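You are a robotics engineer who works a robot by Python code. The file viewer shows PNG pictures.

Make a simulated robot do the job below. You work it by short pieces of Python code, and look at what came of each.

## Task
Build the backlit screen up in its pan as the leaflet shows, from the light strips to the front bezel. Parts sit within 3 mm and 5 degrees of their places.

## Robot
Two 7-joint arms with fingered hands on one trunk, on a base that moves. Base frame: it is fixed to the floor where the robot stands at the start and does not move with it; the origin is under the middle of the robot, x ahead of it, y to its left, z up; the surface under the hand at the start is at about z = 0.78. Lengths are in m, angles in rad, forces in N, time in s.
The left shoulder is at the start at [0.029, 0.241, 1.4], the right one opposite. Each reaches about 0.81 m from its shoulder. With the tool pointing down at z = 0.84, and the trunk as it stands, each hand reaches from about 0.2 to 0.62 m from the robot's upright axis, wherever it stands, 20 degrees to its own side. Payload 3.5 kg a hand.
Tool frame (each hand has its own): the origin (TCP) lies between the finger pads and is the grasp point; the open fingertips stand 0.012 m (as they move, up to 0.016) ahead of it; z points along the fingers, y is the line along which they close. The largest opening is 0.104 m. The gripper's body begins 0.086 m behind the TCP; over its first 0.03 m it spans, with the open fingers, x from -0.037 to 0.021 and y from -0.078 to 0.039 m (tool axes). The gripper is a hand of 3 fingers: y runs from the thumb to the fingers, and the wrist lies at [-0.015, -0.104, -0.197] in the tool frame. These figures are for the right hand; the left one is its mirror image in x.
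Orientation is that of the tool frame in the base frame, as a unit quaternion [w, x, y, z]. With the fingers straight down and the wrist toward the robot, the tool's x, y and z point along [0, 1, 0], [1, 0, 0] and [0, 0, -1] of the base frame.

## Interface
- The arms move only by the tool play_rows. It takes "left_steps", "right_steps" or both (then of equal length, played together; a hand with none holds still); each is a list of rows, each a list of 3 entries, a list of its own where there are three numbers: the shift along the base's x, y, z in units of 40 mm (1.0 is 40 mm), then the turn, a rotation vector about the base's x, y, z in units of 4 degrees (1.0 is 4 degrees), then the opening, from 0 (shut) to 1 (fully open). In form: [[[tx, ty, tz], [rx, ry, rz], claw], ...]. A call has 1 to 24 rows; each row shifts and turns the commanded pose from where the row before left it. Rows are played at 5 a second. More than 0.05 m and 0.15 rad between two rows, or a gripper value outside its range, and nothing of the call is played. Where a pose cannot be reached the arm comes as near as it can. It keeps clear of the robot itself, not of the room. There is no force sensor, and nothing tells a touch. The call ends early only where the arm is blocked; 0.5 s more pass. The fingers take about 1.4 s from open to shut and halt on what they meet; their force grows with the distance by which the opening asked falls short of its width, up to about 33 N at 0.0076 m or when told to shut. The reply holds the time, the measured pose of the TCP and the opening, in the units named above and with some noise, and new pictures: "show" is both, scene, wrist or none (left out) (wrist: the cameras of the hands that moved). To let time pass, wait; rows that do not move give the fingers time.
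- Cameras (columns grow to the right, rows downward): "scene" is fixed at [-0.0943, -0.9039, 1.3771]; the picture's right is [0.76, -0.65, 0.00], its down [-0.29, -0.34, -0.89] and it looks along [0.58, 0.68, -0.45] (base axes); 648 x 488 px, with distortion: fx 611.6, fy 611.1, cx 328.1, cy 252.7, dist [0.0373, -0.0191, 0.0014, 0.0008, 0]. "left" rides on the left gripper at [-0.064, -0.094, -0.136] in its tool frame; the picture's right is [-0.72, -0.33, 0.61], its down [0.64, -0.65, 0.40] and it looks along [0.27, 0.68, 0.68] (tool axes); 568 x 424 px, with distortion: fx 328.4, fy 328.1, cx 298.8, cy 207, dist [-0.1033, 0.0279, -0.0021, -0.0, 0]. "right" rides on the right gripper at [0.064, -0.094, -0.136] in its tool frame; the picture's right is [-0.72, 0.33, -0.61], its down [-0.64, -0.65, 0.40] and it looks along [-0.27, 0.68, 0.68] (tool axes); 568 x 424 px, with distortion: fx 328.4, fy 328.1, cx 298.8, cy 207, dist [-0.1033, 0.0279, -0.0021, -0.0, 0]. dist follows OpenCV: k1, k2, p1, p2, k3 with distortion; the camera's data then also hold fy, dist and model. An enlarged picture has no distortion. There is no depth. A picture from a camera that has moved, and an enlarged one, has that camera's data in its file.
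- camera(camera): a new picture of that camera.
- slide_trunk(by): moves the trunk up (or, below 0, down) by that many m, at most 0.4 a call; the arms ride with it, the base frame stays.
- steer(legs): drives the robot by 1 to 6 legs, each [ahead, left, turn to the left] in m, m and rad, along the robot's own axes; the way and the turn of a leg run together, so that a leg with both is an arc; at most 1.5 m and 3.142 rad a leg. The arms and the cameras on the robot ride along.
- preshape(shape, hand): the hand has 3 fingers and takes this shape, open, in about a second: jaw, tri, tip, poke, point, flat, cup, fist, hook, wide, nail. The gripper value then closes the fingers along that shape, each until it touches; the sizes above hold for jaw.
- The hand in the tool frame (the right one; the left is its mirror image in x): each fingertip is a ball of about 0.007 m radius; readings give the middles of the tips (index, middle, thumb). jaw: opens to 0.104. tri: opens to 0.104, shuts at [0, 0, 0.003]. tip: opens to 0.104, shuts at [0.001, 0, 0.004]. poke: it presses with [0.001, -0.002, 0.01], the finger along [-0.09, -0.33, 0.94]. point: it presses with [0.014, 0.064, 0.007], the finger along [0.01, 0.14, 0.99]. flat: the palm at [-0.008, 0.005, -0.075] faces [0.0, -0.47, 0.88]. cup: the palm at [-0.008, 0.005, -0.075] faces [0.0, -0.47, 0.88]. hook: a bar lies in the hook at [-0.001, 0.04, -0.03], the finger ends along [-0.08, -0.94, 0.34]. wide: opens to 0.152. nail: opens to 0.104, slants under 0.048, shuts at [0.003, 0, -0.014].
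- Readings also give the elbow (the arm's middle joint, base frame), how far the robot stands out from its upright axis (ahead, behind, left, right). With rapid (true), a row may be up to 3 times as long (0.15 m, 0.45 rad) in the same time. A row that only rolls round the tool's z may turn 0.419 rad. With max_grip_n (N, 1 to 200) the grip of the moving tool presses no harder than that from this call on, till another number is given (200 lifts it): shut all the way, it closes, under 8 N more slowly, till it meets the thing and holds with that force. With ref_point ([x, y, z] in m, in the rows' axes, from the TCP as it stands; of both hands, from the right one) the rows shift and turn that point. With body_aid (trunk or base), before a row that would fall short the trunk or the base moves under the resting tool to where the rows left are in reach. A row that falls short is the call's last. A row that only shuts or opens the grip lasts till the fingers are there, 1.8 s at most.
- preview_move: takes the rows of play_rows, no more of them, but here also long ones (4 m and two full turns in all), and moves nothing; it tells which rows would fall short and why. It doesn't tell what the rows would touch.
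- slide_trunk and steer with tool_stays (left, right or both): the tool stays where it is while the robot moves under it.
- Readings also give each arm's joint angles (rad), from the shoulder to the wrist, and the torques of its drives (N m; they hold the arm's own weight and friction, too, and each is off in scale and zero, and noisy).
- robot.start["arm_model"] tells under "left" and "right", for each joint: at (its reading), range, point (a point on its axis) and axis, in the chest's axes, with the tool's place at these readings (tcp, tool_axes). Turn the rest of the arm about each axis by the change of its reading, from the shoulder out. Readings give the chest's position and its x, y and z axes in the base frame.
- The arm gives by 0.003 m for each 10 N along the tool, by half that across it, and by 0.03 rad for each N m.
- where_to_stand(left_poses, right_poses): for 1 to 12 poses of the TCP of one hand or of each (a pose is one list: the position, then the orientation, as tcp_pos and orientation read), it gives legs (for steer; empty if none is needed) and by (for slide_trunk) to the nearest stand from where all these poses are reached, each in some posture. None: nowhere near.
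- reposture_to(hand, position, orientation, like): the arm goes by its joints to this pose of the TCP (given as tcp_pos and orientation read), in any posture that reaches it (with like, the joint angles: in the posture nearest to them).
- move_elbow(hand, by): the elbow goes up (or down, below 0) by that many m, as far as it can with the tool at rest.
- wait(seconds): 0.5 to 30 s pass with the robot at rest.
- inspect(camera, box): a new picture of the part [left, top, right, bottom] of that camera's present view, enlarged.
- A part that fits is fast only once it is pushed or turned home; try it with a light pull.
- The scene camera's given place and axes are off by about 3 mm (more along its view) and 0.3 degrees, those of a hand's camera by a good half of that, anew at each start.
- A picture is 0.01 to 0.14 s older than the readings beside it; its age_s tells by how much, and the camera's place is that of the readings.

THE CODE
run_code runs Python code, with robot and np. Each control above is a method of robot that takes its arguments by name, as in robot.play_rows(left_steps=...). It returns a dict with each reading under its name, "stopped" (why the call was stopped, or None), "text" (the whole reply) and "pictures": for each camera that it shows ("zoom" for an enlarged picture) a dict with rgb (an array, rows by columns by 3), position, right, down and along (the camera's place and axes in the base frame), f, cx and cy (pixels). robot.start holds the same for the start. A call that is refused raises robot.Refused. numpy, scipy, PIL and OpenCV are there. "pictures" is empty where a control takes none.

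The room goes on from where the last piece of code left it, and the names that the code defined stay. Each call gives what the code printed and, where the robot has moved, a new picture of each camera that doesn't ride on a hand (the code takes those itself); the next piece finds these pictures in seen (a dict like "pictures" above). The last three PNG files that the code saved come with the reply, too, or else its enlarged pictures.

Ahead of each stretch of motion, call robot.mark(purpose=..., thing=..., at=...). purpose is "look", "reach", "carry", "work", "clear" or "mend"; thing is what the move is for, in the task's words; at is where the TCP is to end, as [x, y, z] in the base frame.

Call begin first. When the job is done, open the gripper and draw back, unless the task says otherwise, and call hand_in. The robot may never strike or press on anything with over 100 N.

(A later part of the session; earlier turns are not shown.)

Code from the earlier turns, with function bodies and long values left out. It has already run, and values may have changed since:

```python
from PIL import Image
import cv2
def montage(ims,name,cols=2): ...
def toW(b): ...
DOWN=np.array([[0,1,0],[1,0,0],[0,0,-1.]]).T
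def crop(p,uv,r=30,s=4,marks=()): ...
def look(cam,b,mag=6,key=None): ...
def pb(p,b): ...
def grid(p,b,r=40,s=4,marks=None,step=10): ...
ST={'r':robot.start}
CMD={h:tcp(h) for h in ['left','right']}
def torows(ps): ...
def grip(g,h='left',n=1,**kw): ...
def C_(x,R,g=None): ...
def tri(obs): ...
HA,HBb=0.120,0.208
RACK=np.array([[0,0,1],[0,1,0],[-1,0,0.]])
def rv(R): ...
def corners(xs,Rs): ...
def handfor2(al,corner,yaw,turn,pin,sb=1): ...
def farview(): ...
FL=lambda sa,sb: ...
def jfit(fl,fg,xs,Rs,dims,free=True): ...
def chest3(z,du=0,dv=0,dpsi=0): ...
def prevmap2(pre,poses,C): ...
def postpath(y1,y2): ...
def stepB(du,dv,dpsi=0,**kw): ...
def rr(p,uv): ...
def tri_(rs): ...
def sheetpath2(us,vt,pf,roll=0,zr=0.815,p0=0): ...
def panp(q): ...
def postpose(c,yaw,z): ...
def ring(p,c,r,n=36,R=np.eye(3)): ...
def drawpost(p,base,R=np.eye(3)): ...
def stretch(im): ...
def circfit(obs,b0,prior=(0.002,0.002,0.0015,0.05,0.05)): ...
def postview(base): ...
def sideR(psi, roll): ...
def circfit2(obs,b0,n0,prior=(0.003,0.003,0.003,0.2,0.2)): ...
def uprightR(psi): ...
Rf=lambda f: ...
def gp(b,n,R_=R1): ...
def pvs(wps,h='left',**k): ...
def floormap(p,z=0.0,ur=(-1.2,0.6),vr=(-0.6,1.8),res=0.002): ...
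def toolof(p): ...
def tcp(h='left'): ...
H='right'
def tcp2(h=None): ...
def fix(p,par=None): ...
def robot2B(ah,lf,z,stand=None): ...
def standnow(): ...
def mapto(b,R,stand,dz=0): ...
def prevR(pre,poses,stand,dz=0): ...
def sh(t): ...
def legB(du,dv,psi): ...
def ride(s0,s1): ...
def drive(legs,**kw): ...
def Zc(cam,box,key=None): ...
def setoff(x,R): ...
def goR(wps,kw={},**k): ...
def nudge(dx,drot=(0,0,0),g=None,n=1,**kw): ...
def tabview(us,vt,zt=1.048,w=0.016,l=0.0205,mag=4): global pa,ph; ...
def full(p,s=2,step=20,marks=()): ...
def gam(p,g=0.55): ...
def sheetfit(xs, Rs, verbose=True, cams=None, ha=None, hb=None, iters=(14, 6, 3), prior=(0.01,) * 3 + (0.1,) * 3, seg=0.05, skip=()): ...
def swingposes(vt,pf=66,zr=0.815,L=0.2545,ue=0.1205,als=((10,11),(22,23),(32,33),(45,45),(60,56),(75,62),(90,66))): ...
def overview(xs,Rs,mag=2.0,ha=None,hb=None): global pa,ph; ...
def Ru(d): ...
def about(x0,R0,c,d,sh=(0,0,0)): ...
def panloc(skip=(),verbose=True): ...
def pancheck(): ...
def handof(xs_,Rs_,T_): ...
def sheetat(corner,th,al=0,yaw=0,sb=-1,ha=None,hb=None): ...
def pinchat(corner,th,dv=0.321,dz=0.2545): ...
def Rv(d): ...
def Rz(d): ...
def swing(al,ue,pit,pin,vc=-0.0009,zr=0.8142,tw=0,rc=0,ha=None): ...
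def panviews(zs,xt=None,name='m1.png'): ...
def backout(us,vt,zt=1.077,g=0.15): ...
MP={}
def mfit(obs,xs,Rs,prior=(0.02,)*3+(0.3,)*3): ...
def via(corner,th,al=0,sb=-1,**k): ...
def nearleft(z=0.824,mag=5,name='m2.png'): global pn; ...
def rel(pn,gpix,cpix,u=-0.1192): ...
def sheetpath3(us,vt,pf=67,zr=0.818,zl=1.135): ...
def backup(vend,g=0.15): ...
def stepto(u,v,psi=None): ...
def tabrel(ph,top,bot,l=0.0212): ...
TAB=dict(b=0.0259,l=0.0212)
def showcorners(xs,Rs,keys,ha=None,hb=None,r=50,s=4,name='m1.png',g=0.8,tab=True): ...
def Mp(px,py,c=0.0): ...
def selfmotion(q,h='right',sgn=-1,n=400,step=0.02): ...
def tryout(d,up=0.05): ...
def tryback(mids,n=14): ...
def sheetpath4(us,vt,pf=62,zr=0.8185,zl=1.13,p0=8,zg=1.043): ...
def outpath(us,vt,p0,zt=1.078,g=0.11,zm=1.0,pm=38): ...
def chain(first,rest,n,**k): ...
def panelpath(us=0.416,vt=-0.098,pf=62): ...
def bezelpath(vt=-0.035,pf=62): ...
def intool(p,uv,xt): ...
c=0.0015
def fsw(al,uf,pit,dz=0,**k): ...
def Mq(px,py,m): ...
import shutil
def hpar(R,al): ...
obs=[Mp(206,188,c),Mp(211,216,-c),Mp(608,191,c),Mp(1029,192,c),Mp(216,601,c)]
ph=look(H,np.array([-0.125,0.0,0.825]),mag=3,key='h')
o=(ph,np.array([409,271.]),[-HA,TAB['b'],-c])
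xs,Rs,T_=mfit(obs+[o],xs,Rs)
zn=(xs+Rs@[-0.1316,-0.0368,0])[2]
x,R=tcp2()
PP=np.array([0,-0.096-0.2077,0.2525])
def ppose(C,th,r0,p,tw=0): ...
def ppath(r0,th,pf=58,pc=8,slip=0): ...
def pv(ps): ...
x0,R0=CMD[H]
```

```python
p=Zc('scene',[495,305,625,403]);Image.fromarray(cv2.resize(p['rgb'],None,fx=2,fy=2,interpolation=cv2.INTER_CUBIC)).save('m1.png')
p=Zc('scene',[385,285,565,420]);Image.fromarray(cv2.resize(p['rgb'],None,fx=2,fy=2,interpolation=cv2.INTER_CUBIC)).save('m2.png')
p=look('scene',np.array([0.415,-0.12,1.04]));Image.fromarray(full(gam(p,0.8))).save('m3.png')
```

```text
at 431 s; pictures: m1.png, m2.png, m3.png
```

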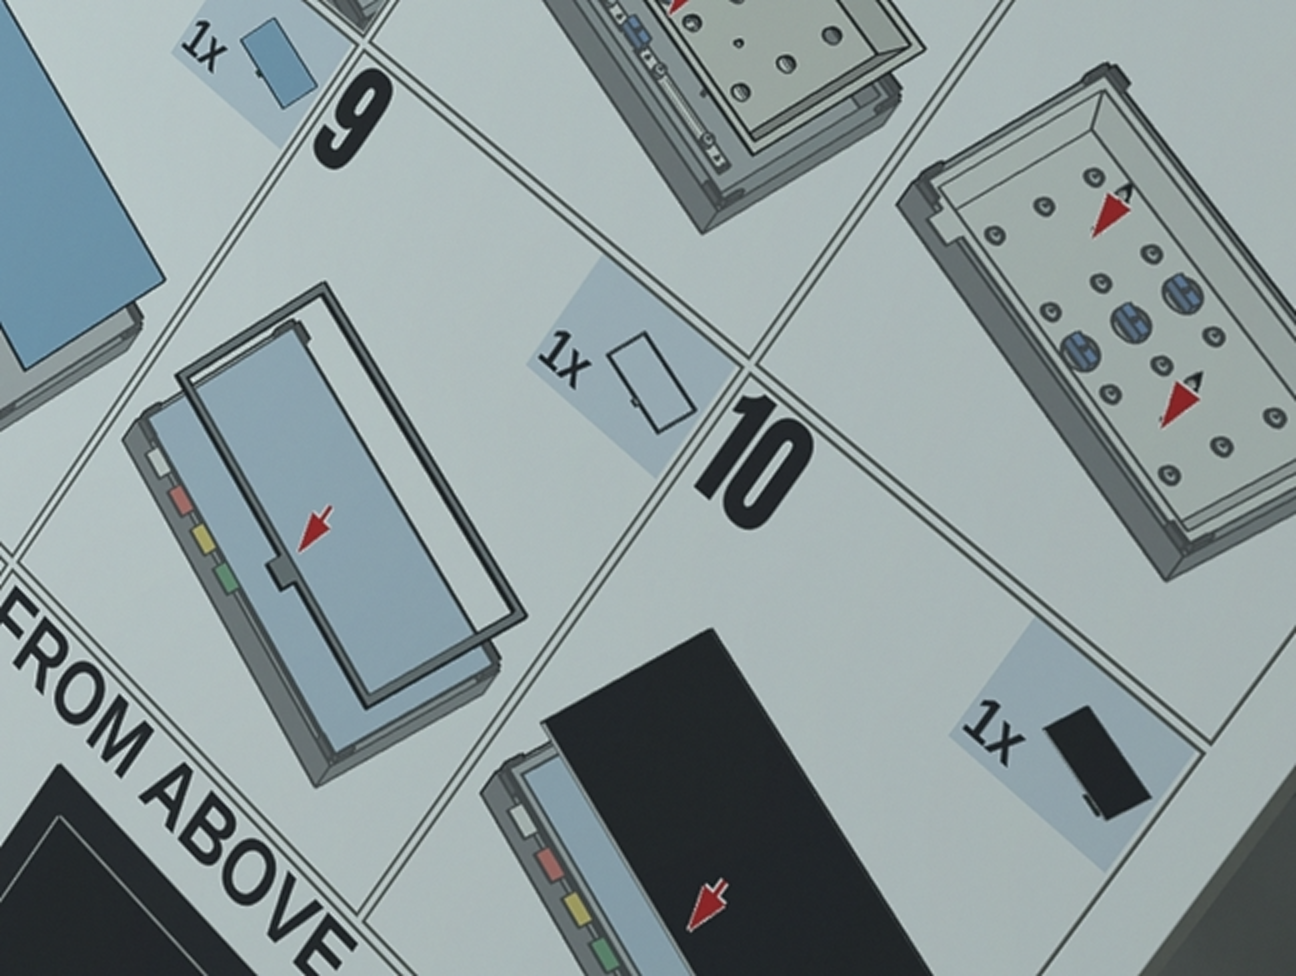

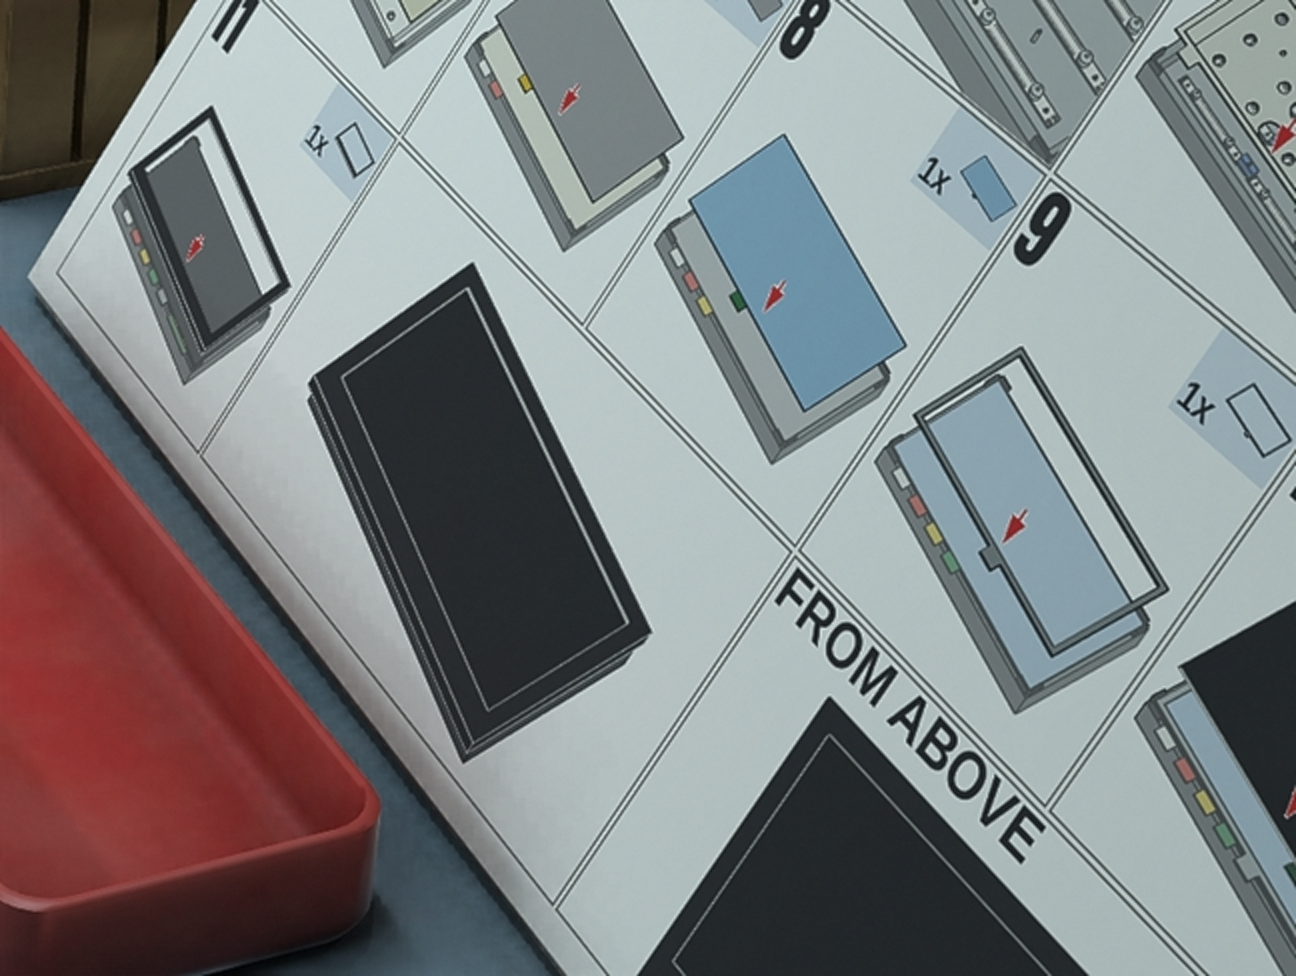

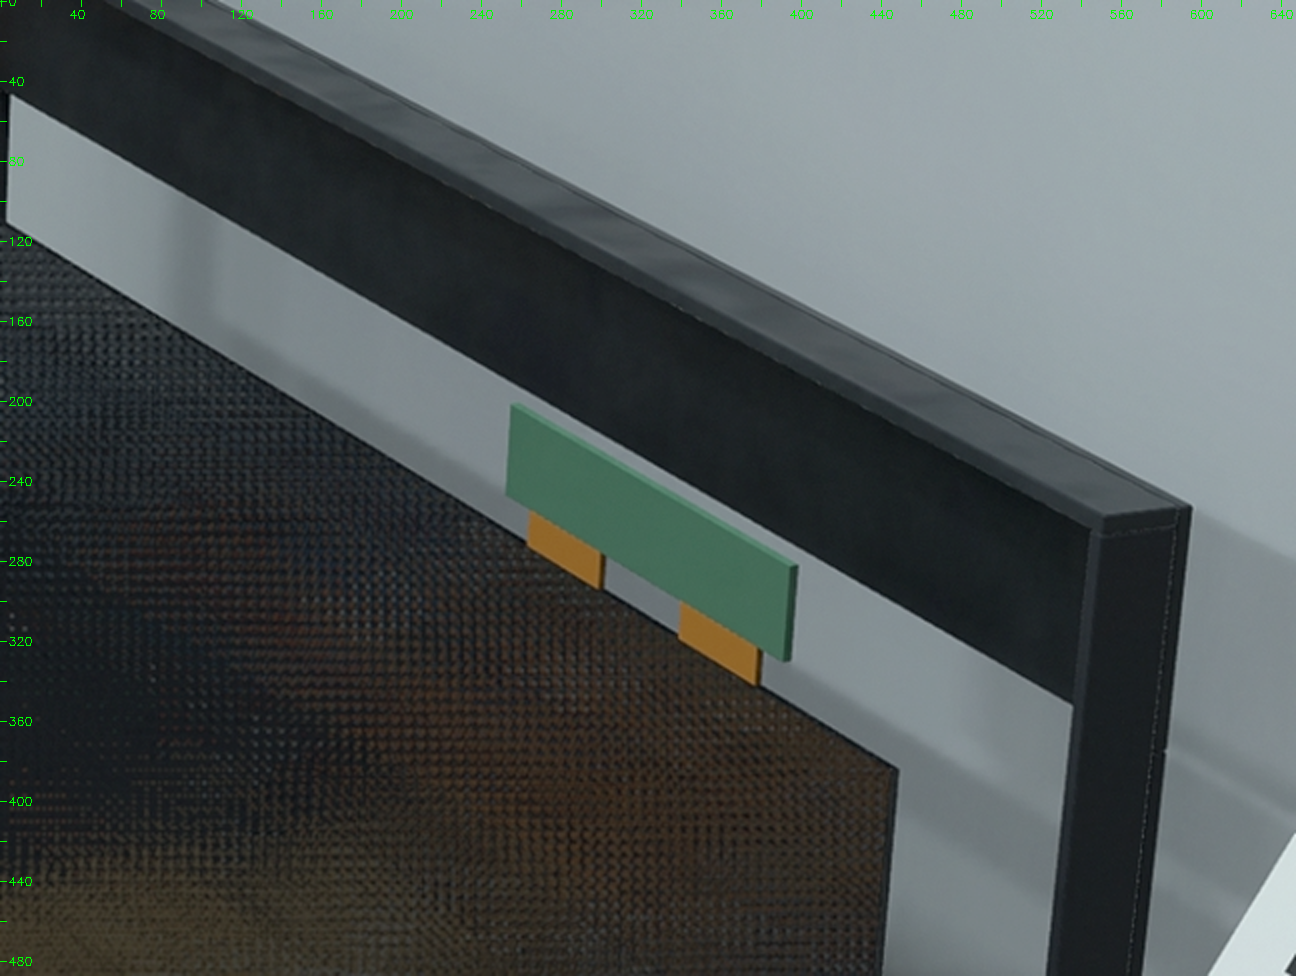

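```python
x,R=tcp2();setoff(x,R)
x0,R0=CMD[H]
tg=np.array([0.405,-0.098,1.072])
robot.mark(purpose='reach',thing='panel',at=list(toW([0.413,-0.098,1.042])))
w=[(x0+[0.002,0,0.05],Rv(-56)@DOWN,0.12),C_([-0.03,-0.07,1.0],Rv(-40)@DOWN,0.11),C_([0.17,-0.098,1.085],Rv(-36)@DOWN,0.11),C_(tg,Rv(-38)@DOWN,0.11)]
print(pvs(w,h=H,v=0.04))
r=goR(w,v=0.04,rnd=0.04)
x,R=tcp2();print(x,rv(R@DOWN.T))
c0=np.array([0.4149,-0.098,1.042]);pa=look('scene',c0+[0,-0.01,0.008],key='a');ph=look(H,c0,mag=3.5,key='h')
mk=[[0.4149,v_,z_] for v_ in(-0.0851,-0.1753) for z_ in(1.034,1.0483)]+[[0.4394,-0.098,1.066]]
Image.fromarray(full(gam(pa,0.8),marks=[pb(pa,np.array(m)) for m in mk])).save('m1.png')
Image.fromarray(full(gam(ph,0.8),marks=[pb(ph,np.array(m)) for m in mk])).save('m2.png')
```

```text
(20, 'every row is in reach')
right rows 20 t 435.2 at [ 0.4059 -0.0996  1.073 ] err mm [-3.42  0.12  3.49] deg [ 0.02 -0.21 -0.01] w 0.0114 q [ 0.51  0.85  0.96  1.08  0.91 -0.95 -0.78]
[ 0.4063 -0.0993  1.0734] [  0.21 -37.74   0.22]
at 435 s; pictures: scene, m1.png, m2.png
```

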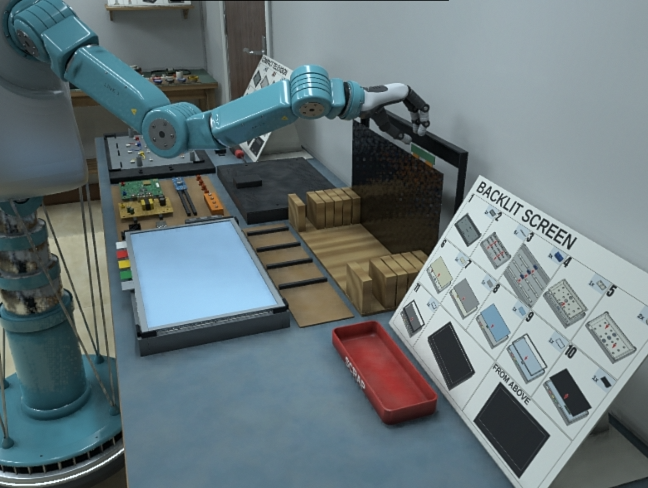

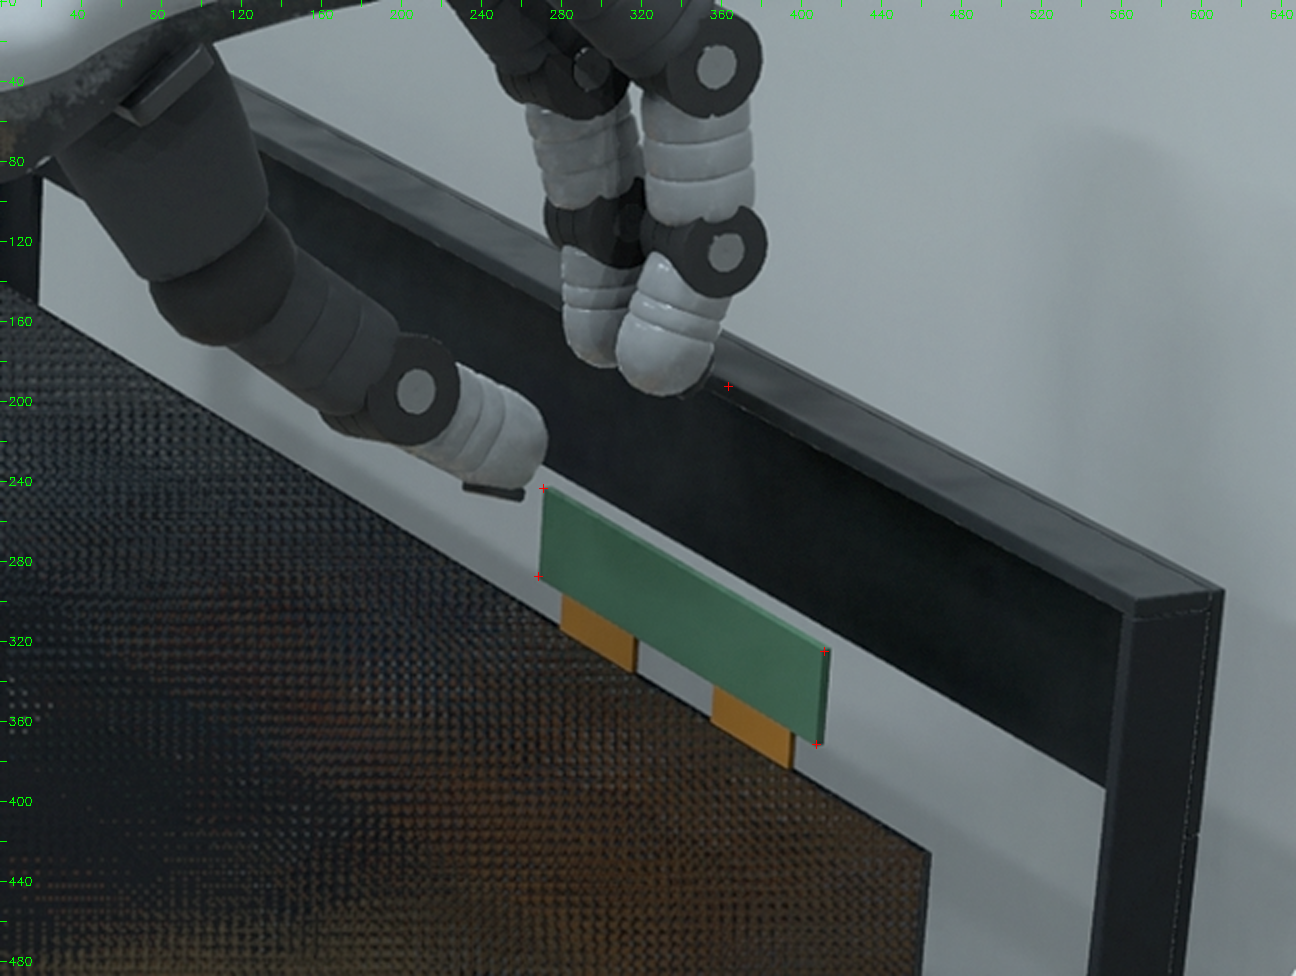

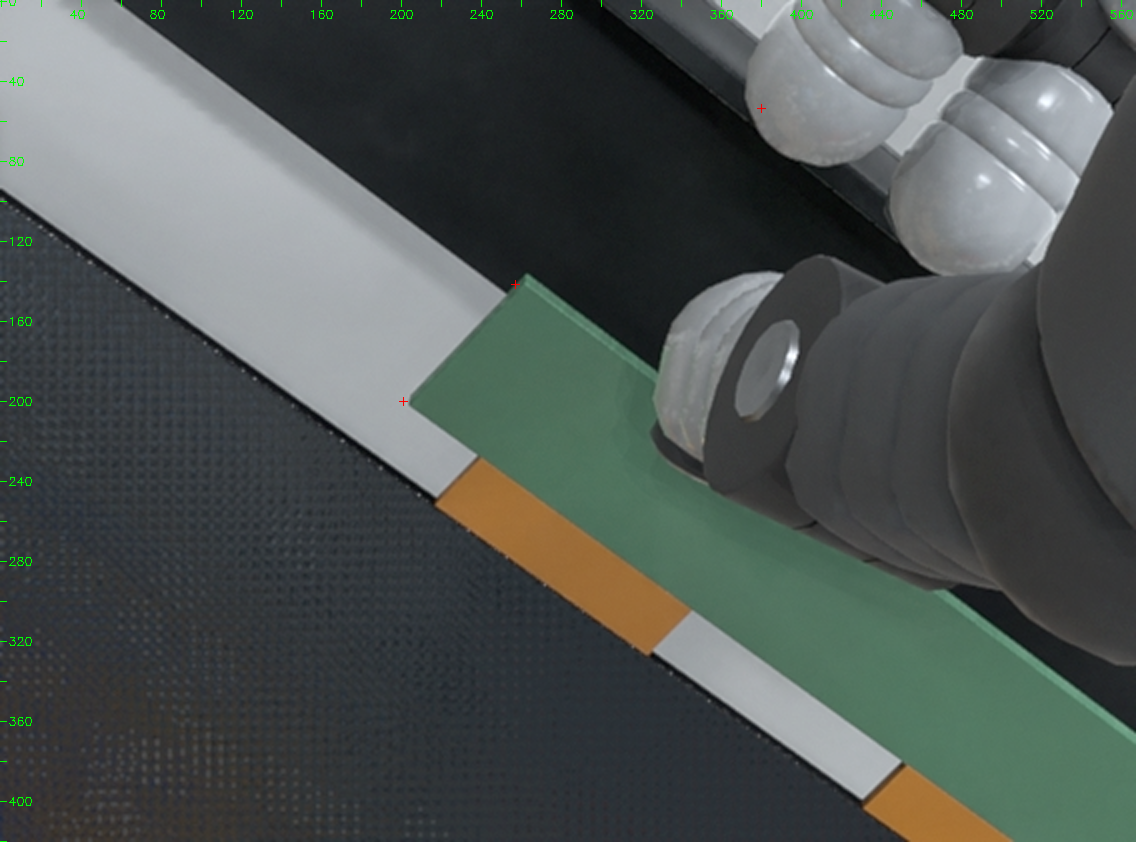

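```python
def t2(a,b):return tri([(pa,np.array(a)/2),(ph,np.array(b)/2)])
for nm,a,b in(('pcb top left',(544,490),(524,280)),('pcb bot left',(539,578),(409,403)),('flex bl',(560,627),(436,504)),('flex br',(632,672),(648,656)),('mid ball',(664,349),(968,198)),('idx ball',(606,322),(824,88))):
    print(nm,t2(a,b))
print([k for k in ST['r'].keys()])
print(ST['r']['text'])
```

```text
pcb top left (array([ 0.4149, -0.0856,  1.0486]), np.float64(0.9026574001231624))
pcb bot left (array([ 0.4149, -0.0857,  1.034 ]), np.float64(0.350069181933178))
flex bl (array([ 0.4149, -0.0936,  1.0281]), np.float64(0.03866593089329146))
flex br (array([ 0.4149, -0.1179,  1.0279]), np.float64(0.009968279690135333))
mid ball (array([ 0.4201, -0.1114,  1.0772]), np.float64(0.38900933549949007))
idx ball (array([ 0.419 , -0.0943,  1.077 ]), np.float64(0.12755666371382338))
['stopped', 'text', 'time', 'left_tcp_pos', 'left_orientation', 'left_grip_width', 'left_shape', 'left_fingertips', 'left_joint angles', 'left_joint torques', 'left_elbow', 'right_tcp_pos', 'right_orientation', 'right_grip_width', 'right_shape', 'right_fingertips', 'right_joint angles', 'right_joint torques', 'right_elbow', "right joints allow a turn about the tool's z of", 'trunk travel left (down, up)', 'robot x, y, heading', 'stands out', 'chest position', 'chest axes', 'pictures']
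time: 435.2
left_tcp_pos: [0.0358, 1.0752, 0.861]
left_orientation: [0.002, 0.213, 0.977, 0.0]
left_grip_width: 0.1026
left_shape: jaw
left_fingertips: [[-0.0062, 0.0535, 0.0039], [0.0098, 0.0594, 0.0039], [0.0005, -0.0602, 0.0021]]
left_joint angles: [-1.164, -0.344, 1.227, 2.018, -1.726, 0.721, 2.628]
left_joint torques: [-9.95, -0.03, 5.17, 1.95, 0.26, -0.49, 0.04]
left_elbow: [-0.0186, 0.7218, 1.1419]
right_tcp_pos: [0.7537, -0.1611, 1.0737]
right_orientation: [0.265, 0.776, 0.541, 0.185]
right_grip_width: 0.0114
right_shape: jaw
right_fingertips: [[0.0055, 0.0123, 0.0041], [-0.0111, 0.0138, 0.0042], [0.0011, -0.0142, 0.0033]]
right_joint angles: [0.506, 0.848, 0.963, 1.075, 0.909, -0.949, -0.777]
right_joint torques: [6.15, 12.09, 0.79, 5.69, 0.7, 0.62, 0.03]
right_elbow: [0.4212, 0.122, 1.0789]
right joints allow a turn about the tool's z of: [2.269, -0.524]
trunk travel left (down, up): [-0.335, 0.419]
robot x, y, heading: [0.2217, 0.5866, 0.128]
stands out: [0.462, 0.288, 0.585, 0.837]
chest position: [0.2545, 0.5893, 1.2409]
chest axes: [[0.9871, 0.1239, -0.1011], [-0.1246, 0.9922, 0.0], [0.1003, 0.0126, 0.9949]]
at 435 s; pictures: none, as the robot has not moved
```

```python
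x,R=tcp2();setoff(x,R)
Rg=Rv(-40)@DOWN
r=goR([C_([0.4114,-0.0976,1.062],Rg),C_([0.4116,-0.0976,1.0545],Rg)],v=0.007,rnd=0.004,ease=2)
x,R=tcp2();print(x,rv(R@DOWN.T))
def pcbview():
    global pa,ph
    c0=np.array([0.418,-0.102,1.05]);pa=look('scene',c0,key='a');ph=look(H,c0+[-0.003,0.004,-0.006],mag=3.5,key='h')
    Image.fromarray(grid(gam(pa,0.8),c0,130,4,marks=[],step=20)).save('m1.png')
    Image.fromarray(full(gam(ph,0.8))).save('m2.png')
pcbview()
```

```text
right rows 5 t 436.5 at [ 0.412  -0.0979  1.0544] err mm [-2.66  0.06  3.71] deg [-0.16 -0.66 -0.04] w 0.0114 q [ 0.5   0.8   0.99  1.05  0.96 -0.88 -0.87]
[ 0.4117 -0.0976  1.0541] [ -0.18 -40.45   0.03]
at 437 s; pictures: scene, m1.png, m2.png
```

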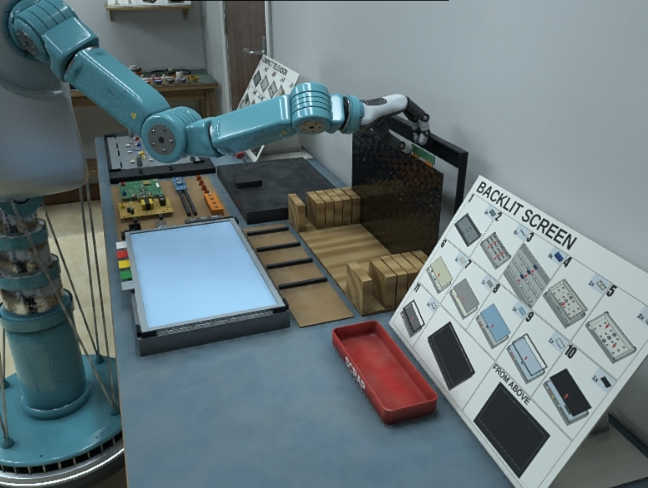

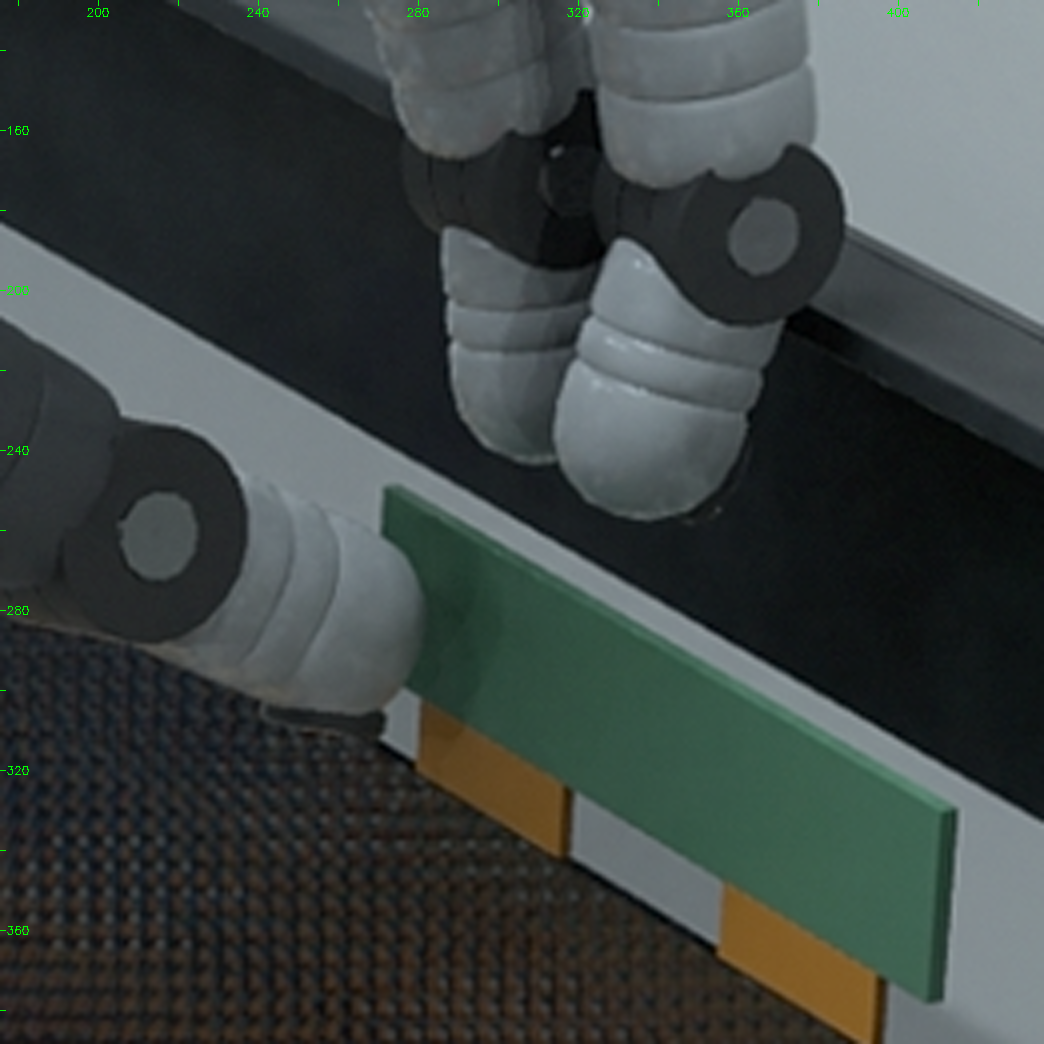

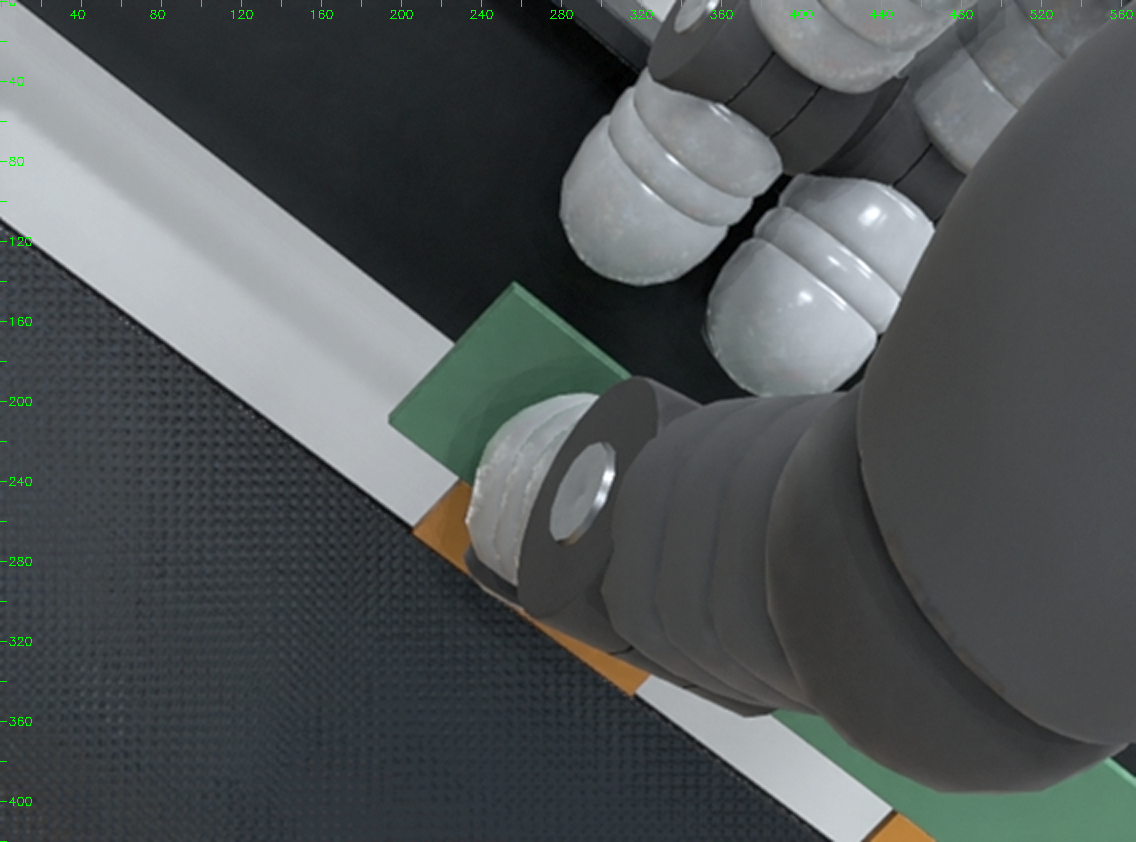

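```python
def g1(px,py,c0=np.array([0.418,-0.102,1.05]),r=130,s=4):return np.round(pb(pa,c0))+(np.array([px,py])+0.5)/s-0.5-r
def t3(a,b):return tri([(pa,g1(*a)),(ph,np.array(b)/2)])
for nm,a,b in(('pcb top left',(385,490),(511,290)),('mid ball',(649,425),(788,318)),('idx ball',(538,373),(639,207))):
    print(nm,t3(a,b))
```

```text
pcb top left (array([ 0.4145, -0.0861,  1.0491]), np.float64(0.9739662098095387))
mid ball (array([ 0.4247, -0.1093,  1.0594]), np.float64(0.5578259582296857))
idx ball (array([ 0.4239, -0.0923,  1.059 ]), np.float64(0.25321411349586886))
at 437 s; pictures: none, as the robot has not moved
```

```python
r=nudge([-0.0002,0,-0.0114],n=4)
x,R=tcp2();print(x)
pcbview();shutil.copy('m1.png','m3.png')
r=grip(0.0,h=H)
x,R=tcp2();print(x,rv(R@DOWN.T),ST['r']['right_fingertips'])
pcbview()
```

```text
right rows 4 t 437.6 at [ 0.4105 -0.0975  1.0425] err mm [-3.92  0.48  3.17] deg [-0.18 -0.71 -0.12] w 0.0114 q [ 0.49  0.79  1.    1.03  0.98 -0.86 -0.91]
[ 0.4106 -0.0973  1.0425]
right rows 1 t 439.6 at [ 0.4109 -0.0943  1.0428] err mm [-3.58  3.63  3.49] deg [-0.25  0.03 -0.03] w 0.0008 q [ 0.49  0.79  0.99  1.04  0.96 -0.87 -0.89]
[ 0.4108 -0.0946  1.0433] [ -0.26 -39.76   0.07] [[0.0054, 0.0076, 0.0036], [-0.0109, 0.0068, 0.0028], [0.0002, -0.0045, 0.002]]
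at 440 s; pictures: scene, m3.png, m1.png, m2.png
```

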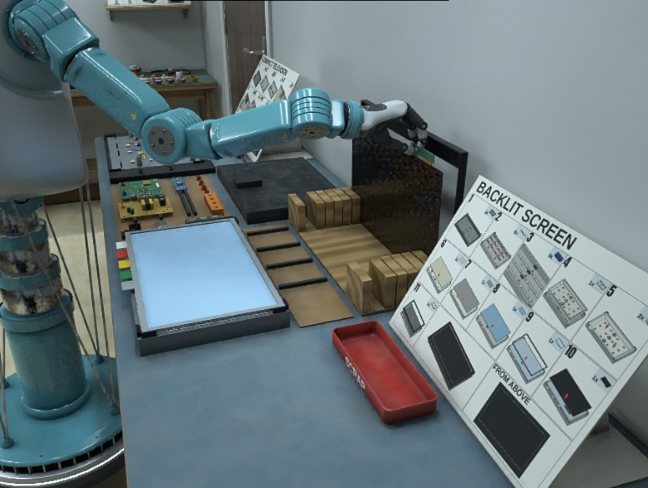

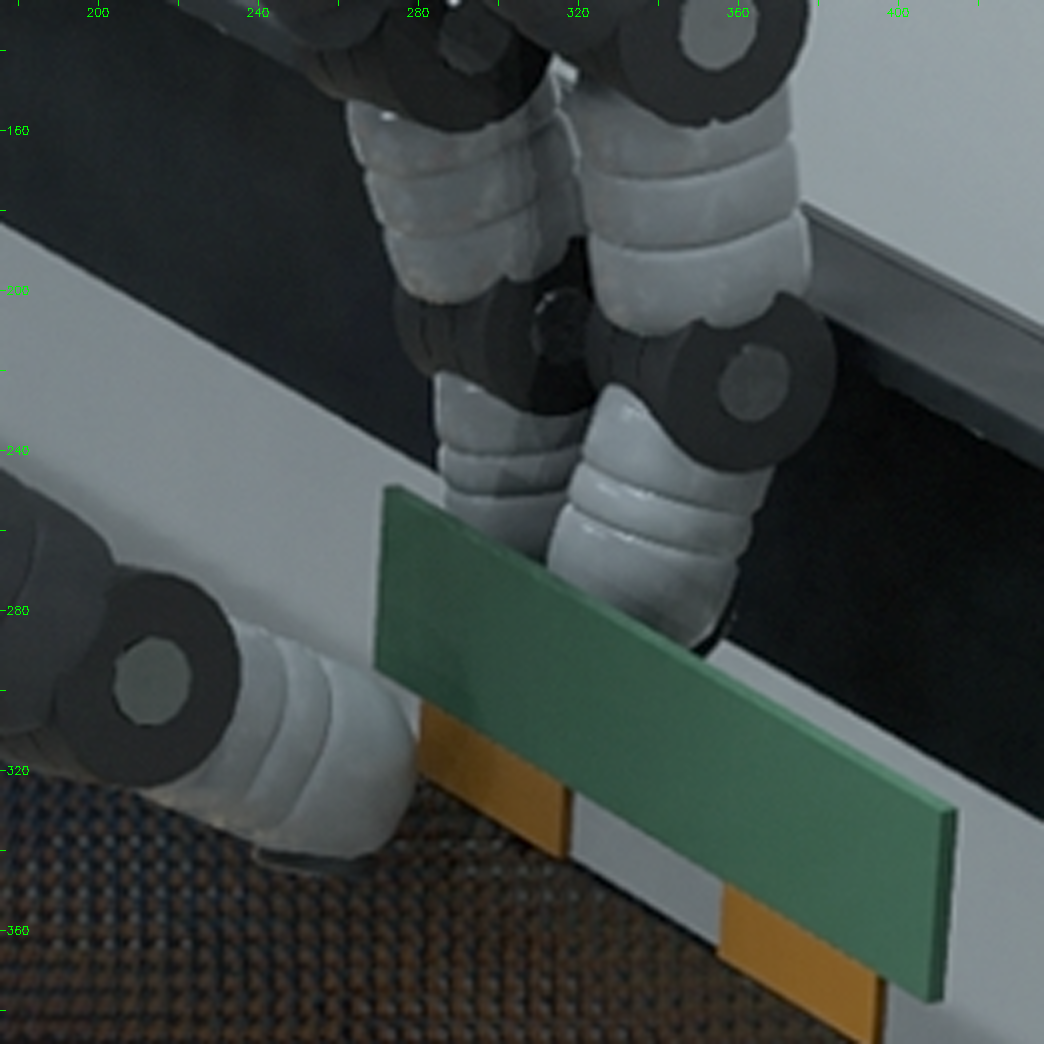

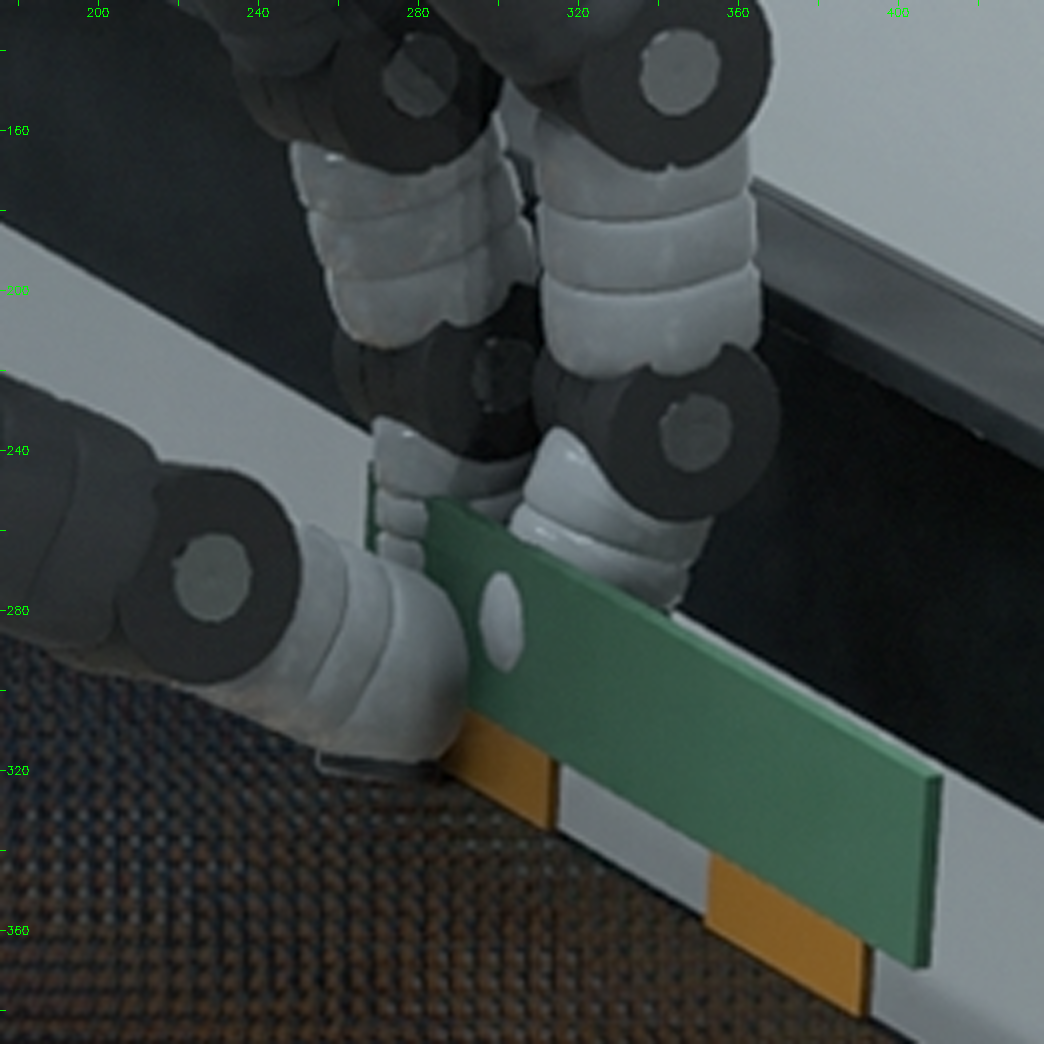

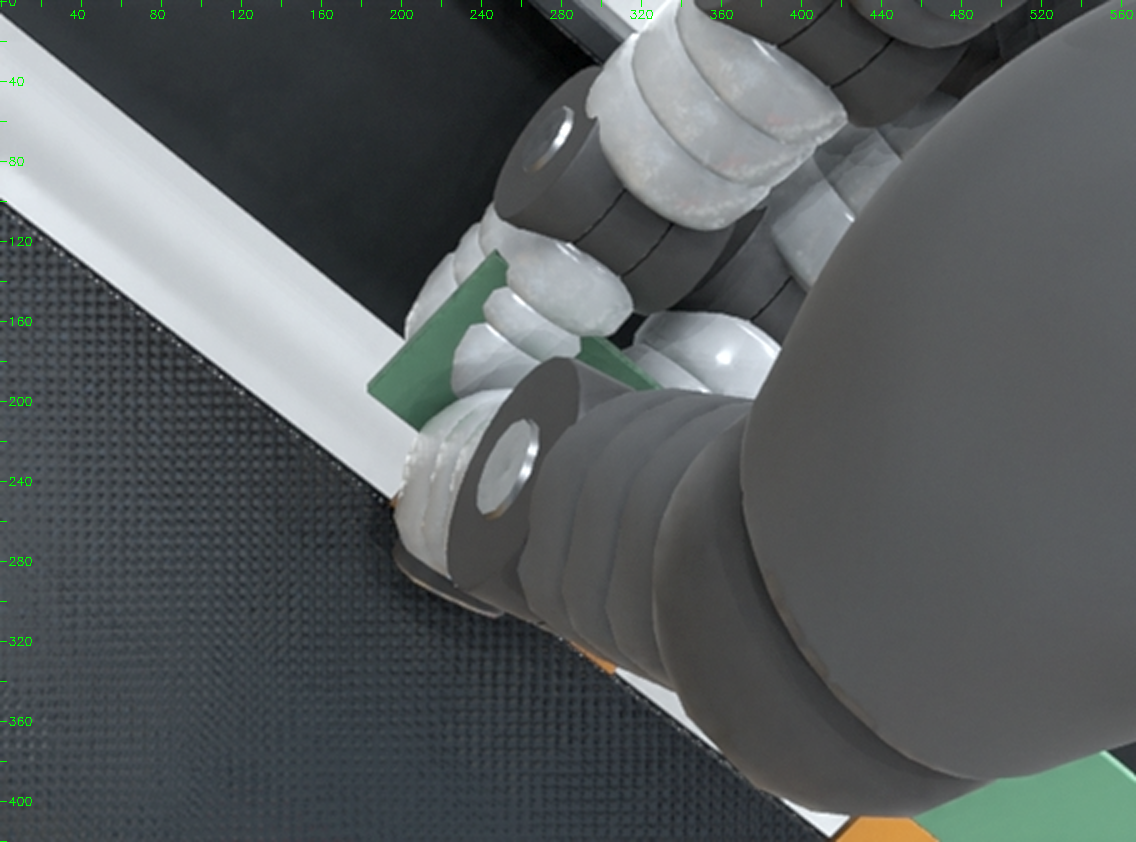

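```python
print(ST['r']['right_joint torques'])
x,R=tcp2()
xs=np.array([0.4155,-0.0003,0.908]);Rs=RACK.copy()
items,keys=sheetfit(xs,Rs);TAB['b']=-0.0853;TAB['l']=0.0207
def showpts(L,r=50,s=4,g=0.7,name='m1.png'):
    ims=[];MP.clear();MP['w']=(2*r+1)*s;MP['r']=r;MP['s']=s;MP['k']=[]
    for i,(cam,m) in enumerate(L):
        m=np.array(m,float);p=look(cam,xs+Rs@m,mag=6 if cam=='scene' else 4,key=('sp',i))
        uv=pb(p,xs+Rs@m);im=crop(gam(p,g),uv,r,s,[uv]).copy();cv2.putText(im,cam+str(np.round(m[:2],3)),(10,im.shape[0]-8),0,0.5,(255,0,255),1);ims.append(im);MP['k'].append((m,p,np.round(uv)))
    montage(ims,name,cols=3)
PCB_TR=[-0.1407,-0.175,0];PCB_BR=[-0.126,-0.175,0];PCB_TL=[-0.1407,-0.0853,0];PCB_BL=[-0.126,-0.0853,0]
showpts([('scene',[-HA,HBb,0]),('scene',[-HA,-HBb,0]),('scene',PCB_TR),('scene',[HA,HBb,0]),(H,PCB_BL),(H,PCB_TL)])
```

```text
[7.45, 14.48, 1.59, 7.67, 1.19, 1.38, 0.11]
at 440 s; pictures: m1.png
```

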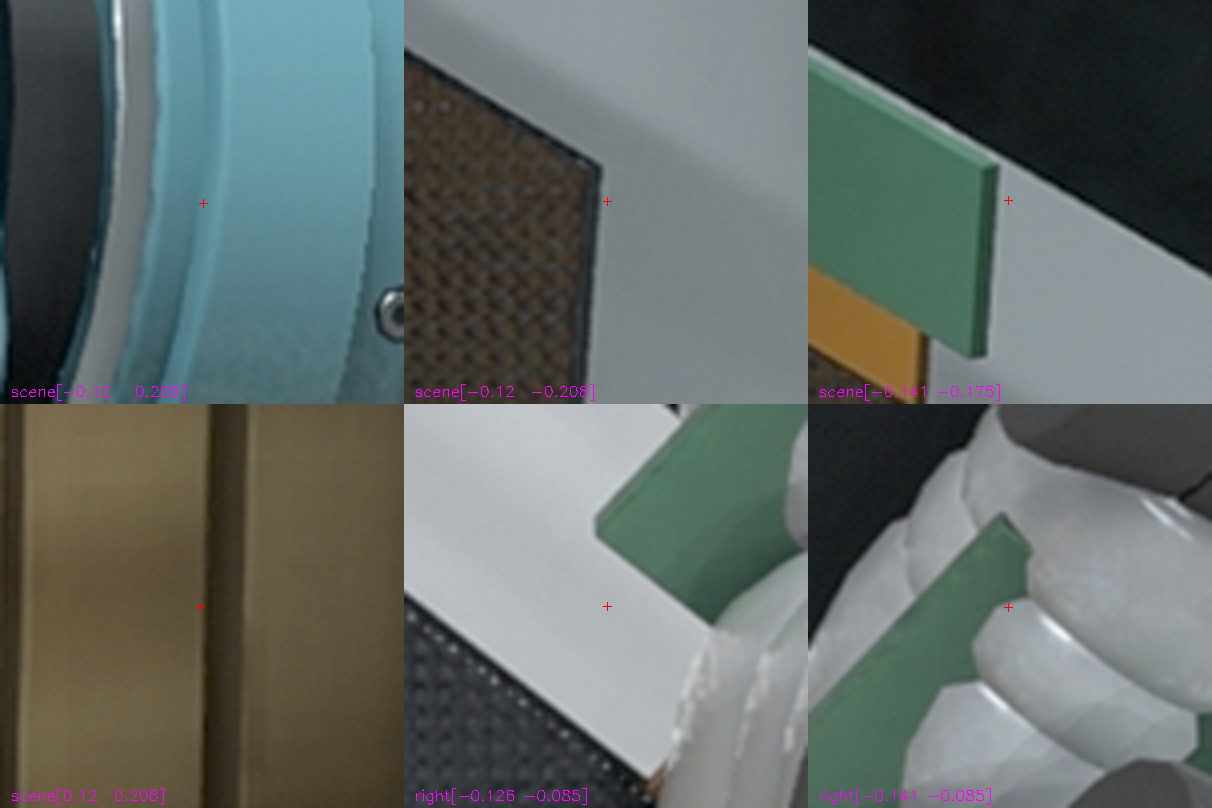

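```python
c=0.0008
xs,Rs,T_=mfit([Mp(585,172,-c),Mp(602,167,c),Mp(983,170,-c),Mp(998,165,c),Mq(971,358,[-0.126,-0.175,-c]),Mp(597,535,-c),Mp(1008,527,-c)],xs,Rs,prior=(0.002,0.002,0.002,0.01,0.005,0.005))
x,R=tcp2();setoff(x,R);x0,R0=CMD[H]
def ppath2(th,r0=0,slip=0,pf=58,pc=8):
    C=np.array([0.4150,0.2077,0.787]);Cp=np.array([0.117,0.2065,0.8215])
    ps=[ppose(C,8,r0,pc),ppose(C,th/2+4,r0,pc),ppose(C,th,r0,pc),ppose(C+[0,0,0.085],th,r0,pc),ppose([0.32,0.2077,0.872],th,r0,pc),ppose([0.23,0.2077,0.872],th,r0,pc),ppose(Cp+[0,0,0.015],th,r0,pc),ppose(Cp,th,r0,pc),ppose(Cp,th*2/3,r0+slip,pc),ppose(Cp,th/3,r0+slip,pc),ppose(Cp,0,r0+slip,pc)]
    for al,p_ in((14,20),(35,37),(55,49),(75,pf-2),(90,pf)):
        ps.append(swing(al,0.12,p_,[-0.1325,-0.096,0],zr=0.822,rc=r0+slip))
    ps.append((ps[-1][0]+[-0.026,0,0],ps[-1][1]))
    return ps
for th in(28,31,34):
    print(th,pv(ppath2(th)).split('\n')[0][:260])
```

```text
fit res mm [0.26 0.02 0.08 0.37 0.24 0.1  0.18]
sheet [0.4156 0.0025 0.9105] (np.float64(0.17), array([ 0.19, -0.  ,  0.07])) pinch in sheet mm [-130.5  -96.7   -2.3] turn in hand [ 0.47 39.59 -0.08]
(-1, -1) [ 0.4154 -0.2059  1.0298]
(1, -1) [ 0.4162 -0.2051  0.7898]
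(-1, 1) [0.415  0.2101 1.0312]
(1, 1) [0.4157 0.2109 0.7912]
28 every row is in reach
31 right hand would fall short: row 8 (row 8: joint 4, 6 at its end (1 is at the shoulder); short by 0.016 m and 0.0 rad; another posture of the arm reaches the last pose; with body_aid the robot looks for a place from which the rows are in reach)
34 right hand would fall short: row 7, 8, 9, 12, 13, 14, 15, 16, 17 (row 7: joint 4 at its end (1 is at the shoulder); short by 0.007 m and 0.0 rad; another posture of the arm reaches the last pose; with body_aid the robot looks for a place from which the rows ar
at 440 s; pictures: scene
```

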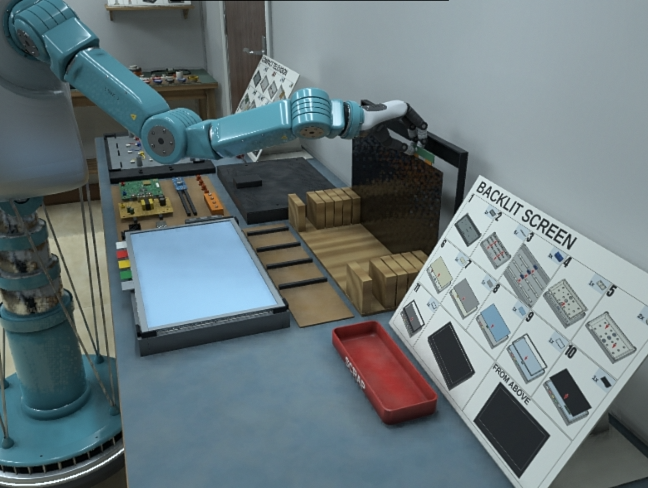

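```python
x,R=tcp2();setoff(x,R)
P0=x+R@[0,0,0.0035];C0=np.array([P0[0],0.2085,0.7870]);PP=P0-C0;print(PP)
robot.mark(purpose='carry',thing='panel',at=list(toW([-0.134,-0.097,0.823])))
w=[C_(*ppose(C0+[du,0,0],th,0,p)) for th,p,du in((1,37,0.0002),(2.5,29,0.0007),(4.5,17,0.0013),(6.5,8,0.0018),(8,6,0.0018))]
r=goR(w,v=0.01,w=0.075,rnd=0.005,ease=2)
x,R=tcp2();print(ST['r']['right_fingertips'],ST['r']['right_joint torques'])
xs,Rs=sheetat([0.415,0.2085,0.787],-8,sb=1)
showpts([('scene',[-HA,HBb,0]),('scene',[-HA,-HBb,0]),('scene',PCB_TR),('scene',[HA,-HBb,0]),(H,PCB_BL),(H,PCB_TL)])
c0=x+[0,-0.005,0];pa=look('scene',c0,key='a');Image.fromarray(grid(gam(pa,0.8),c0,130,4,marks=[],step=20)).save('m2.png')
```

```text
[ 0.     -0.3031  0.2536]
right rows 11 t 442.9 at [ 0.4132 -0.0574  1.0824] err mm [-4.9   1.81  2.68] deg [-0.03 -0.58  0.22] w 0.0006 q [ 1.02  1.01  0.29  0.83  0.48 -1.29 -0.43]
[[0.0052, 0.0059, 0.0029], [-0.0103, 0.0048, 0.0023], [0.0002, -0.0045, 0.002]] [9.58, 8.05, 1.61, 5.8, 0.44, 0.62, 0.05]
at 443 s; pictures: scene, m1.png, m2.png
```

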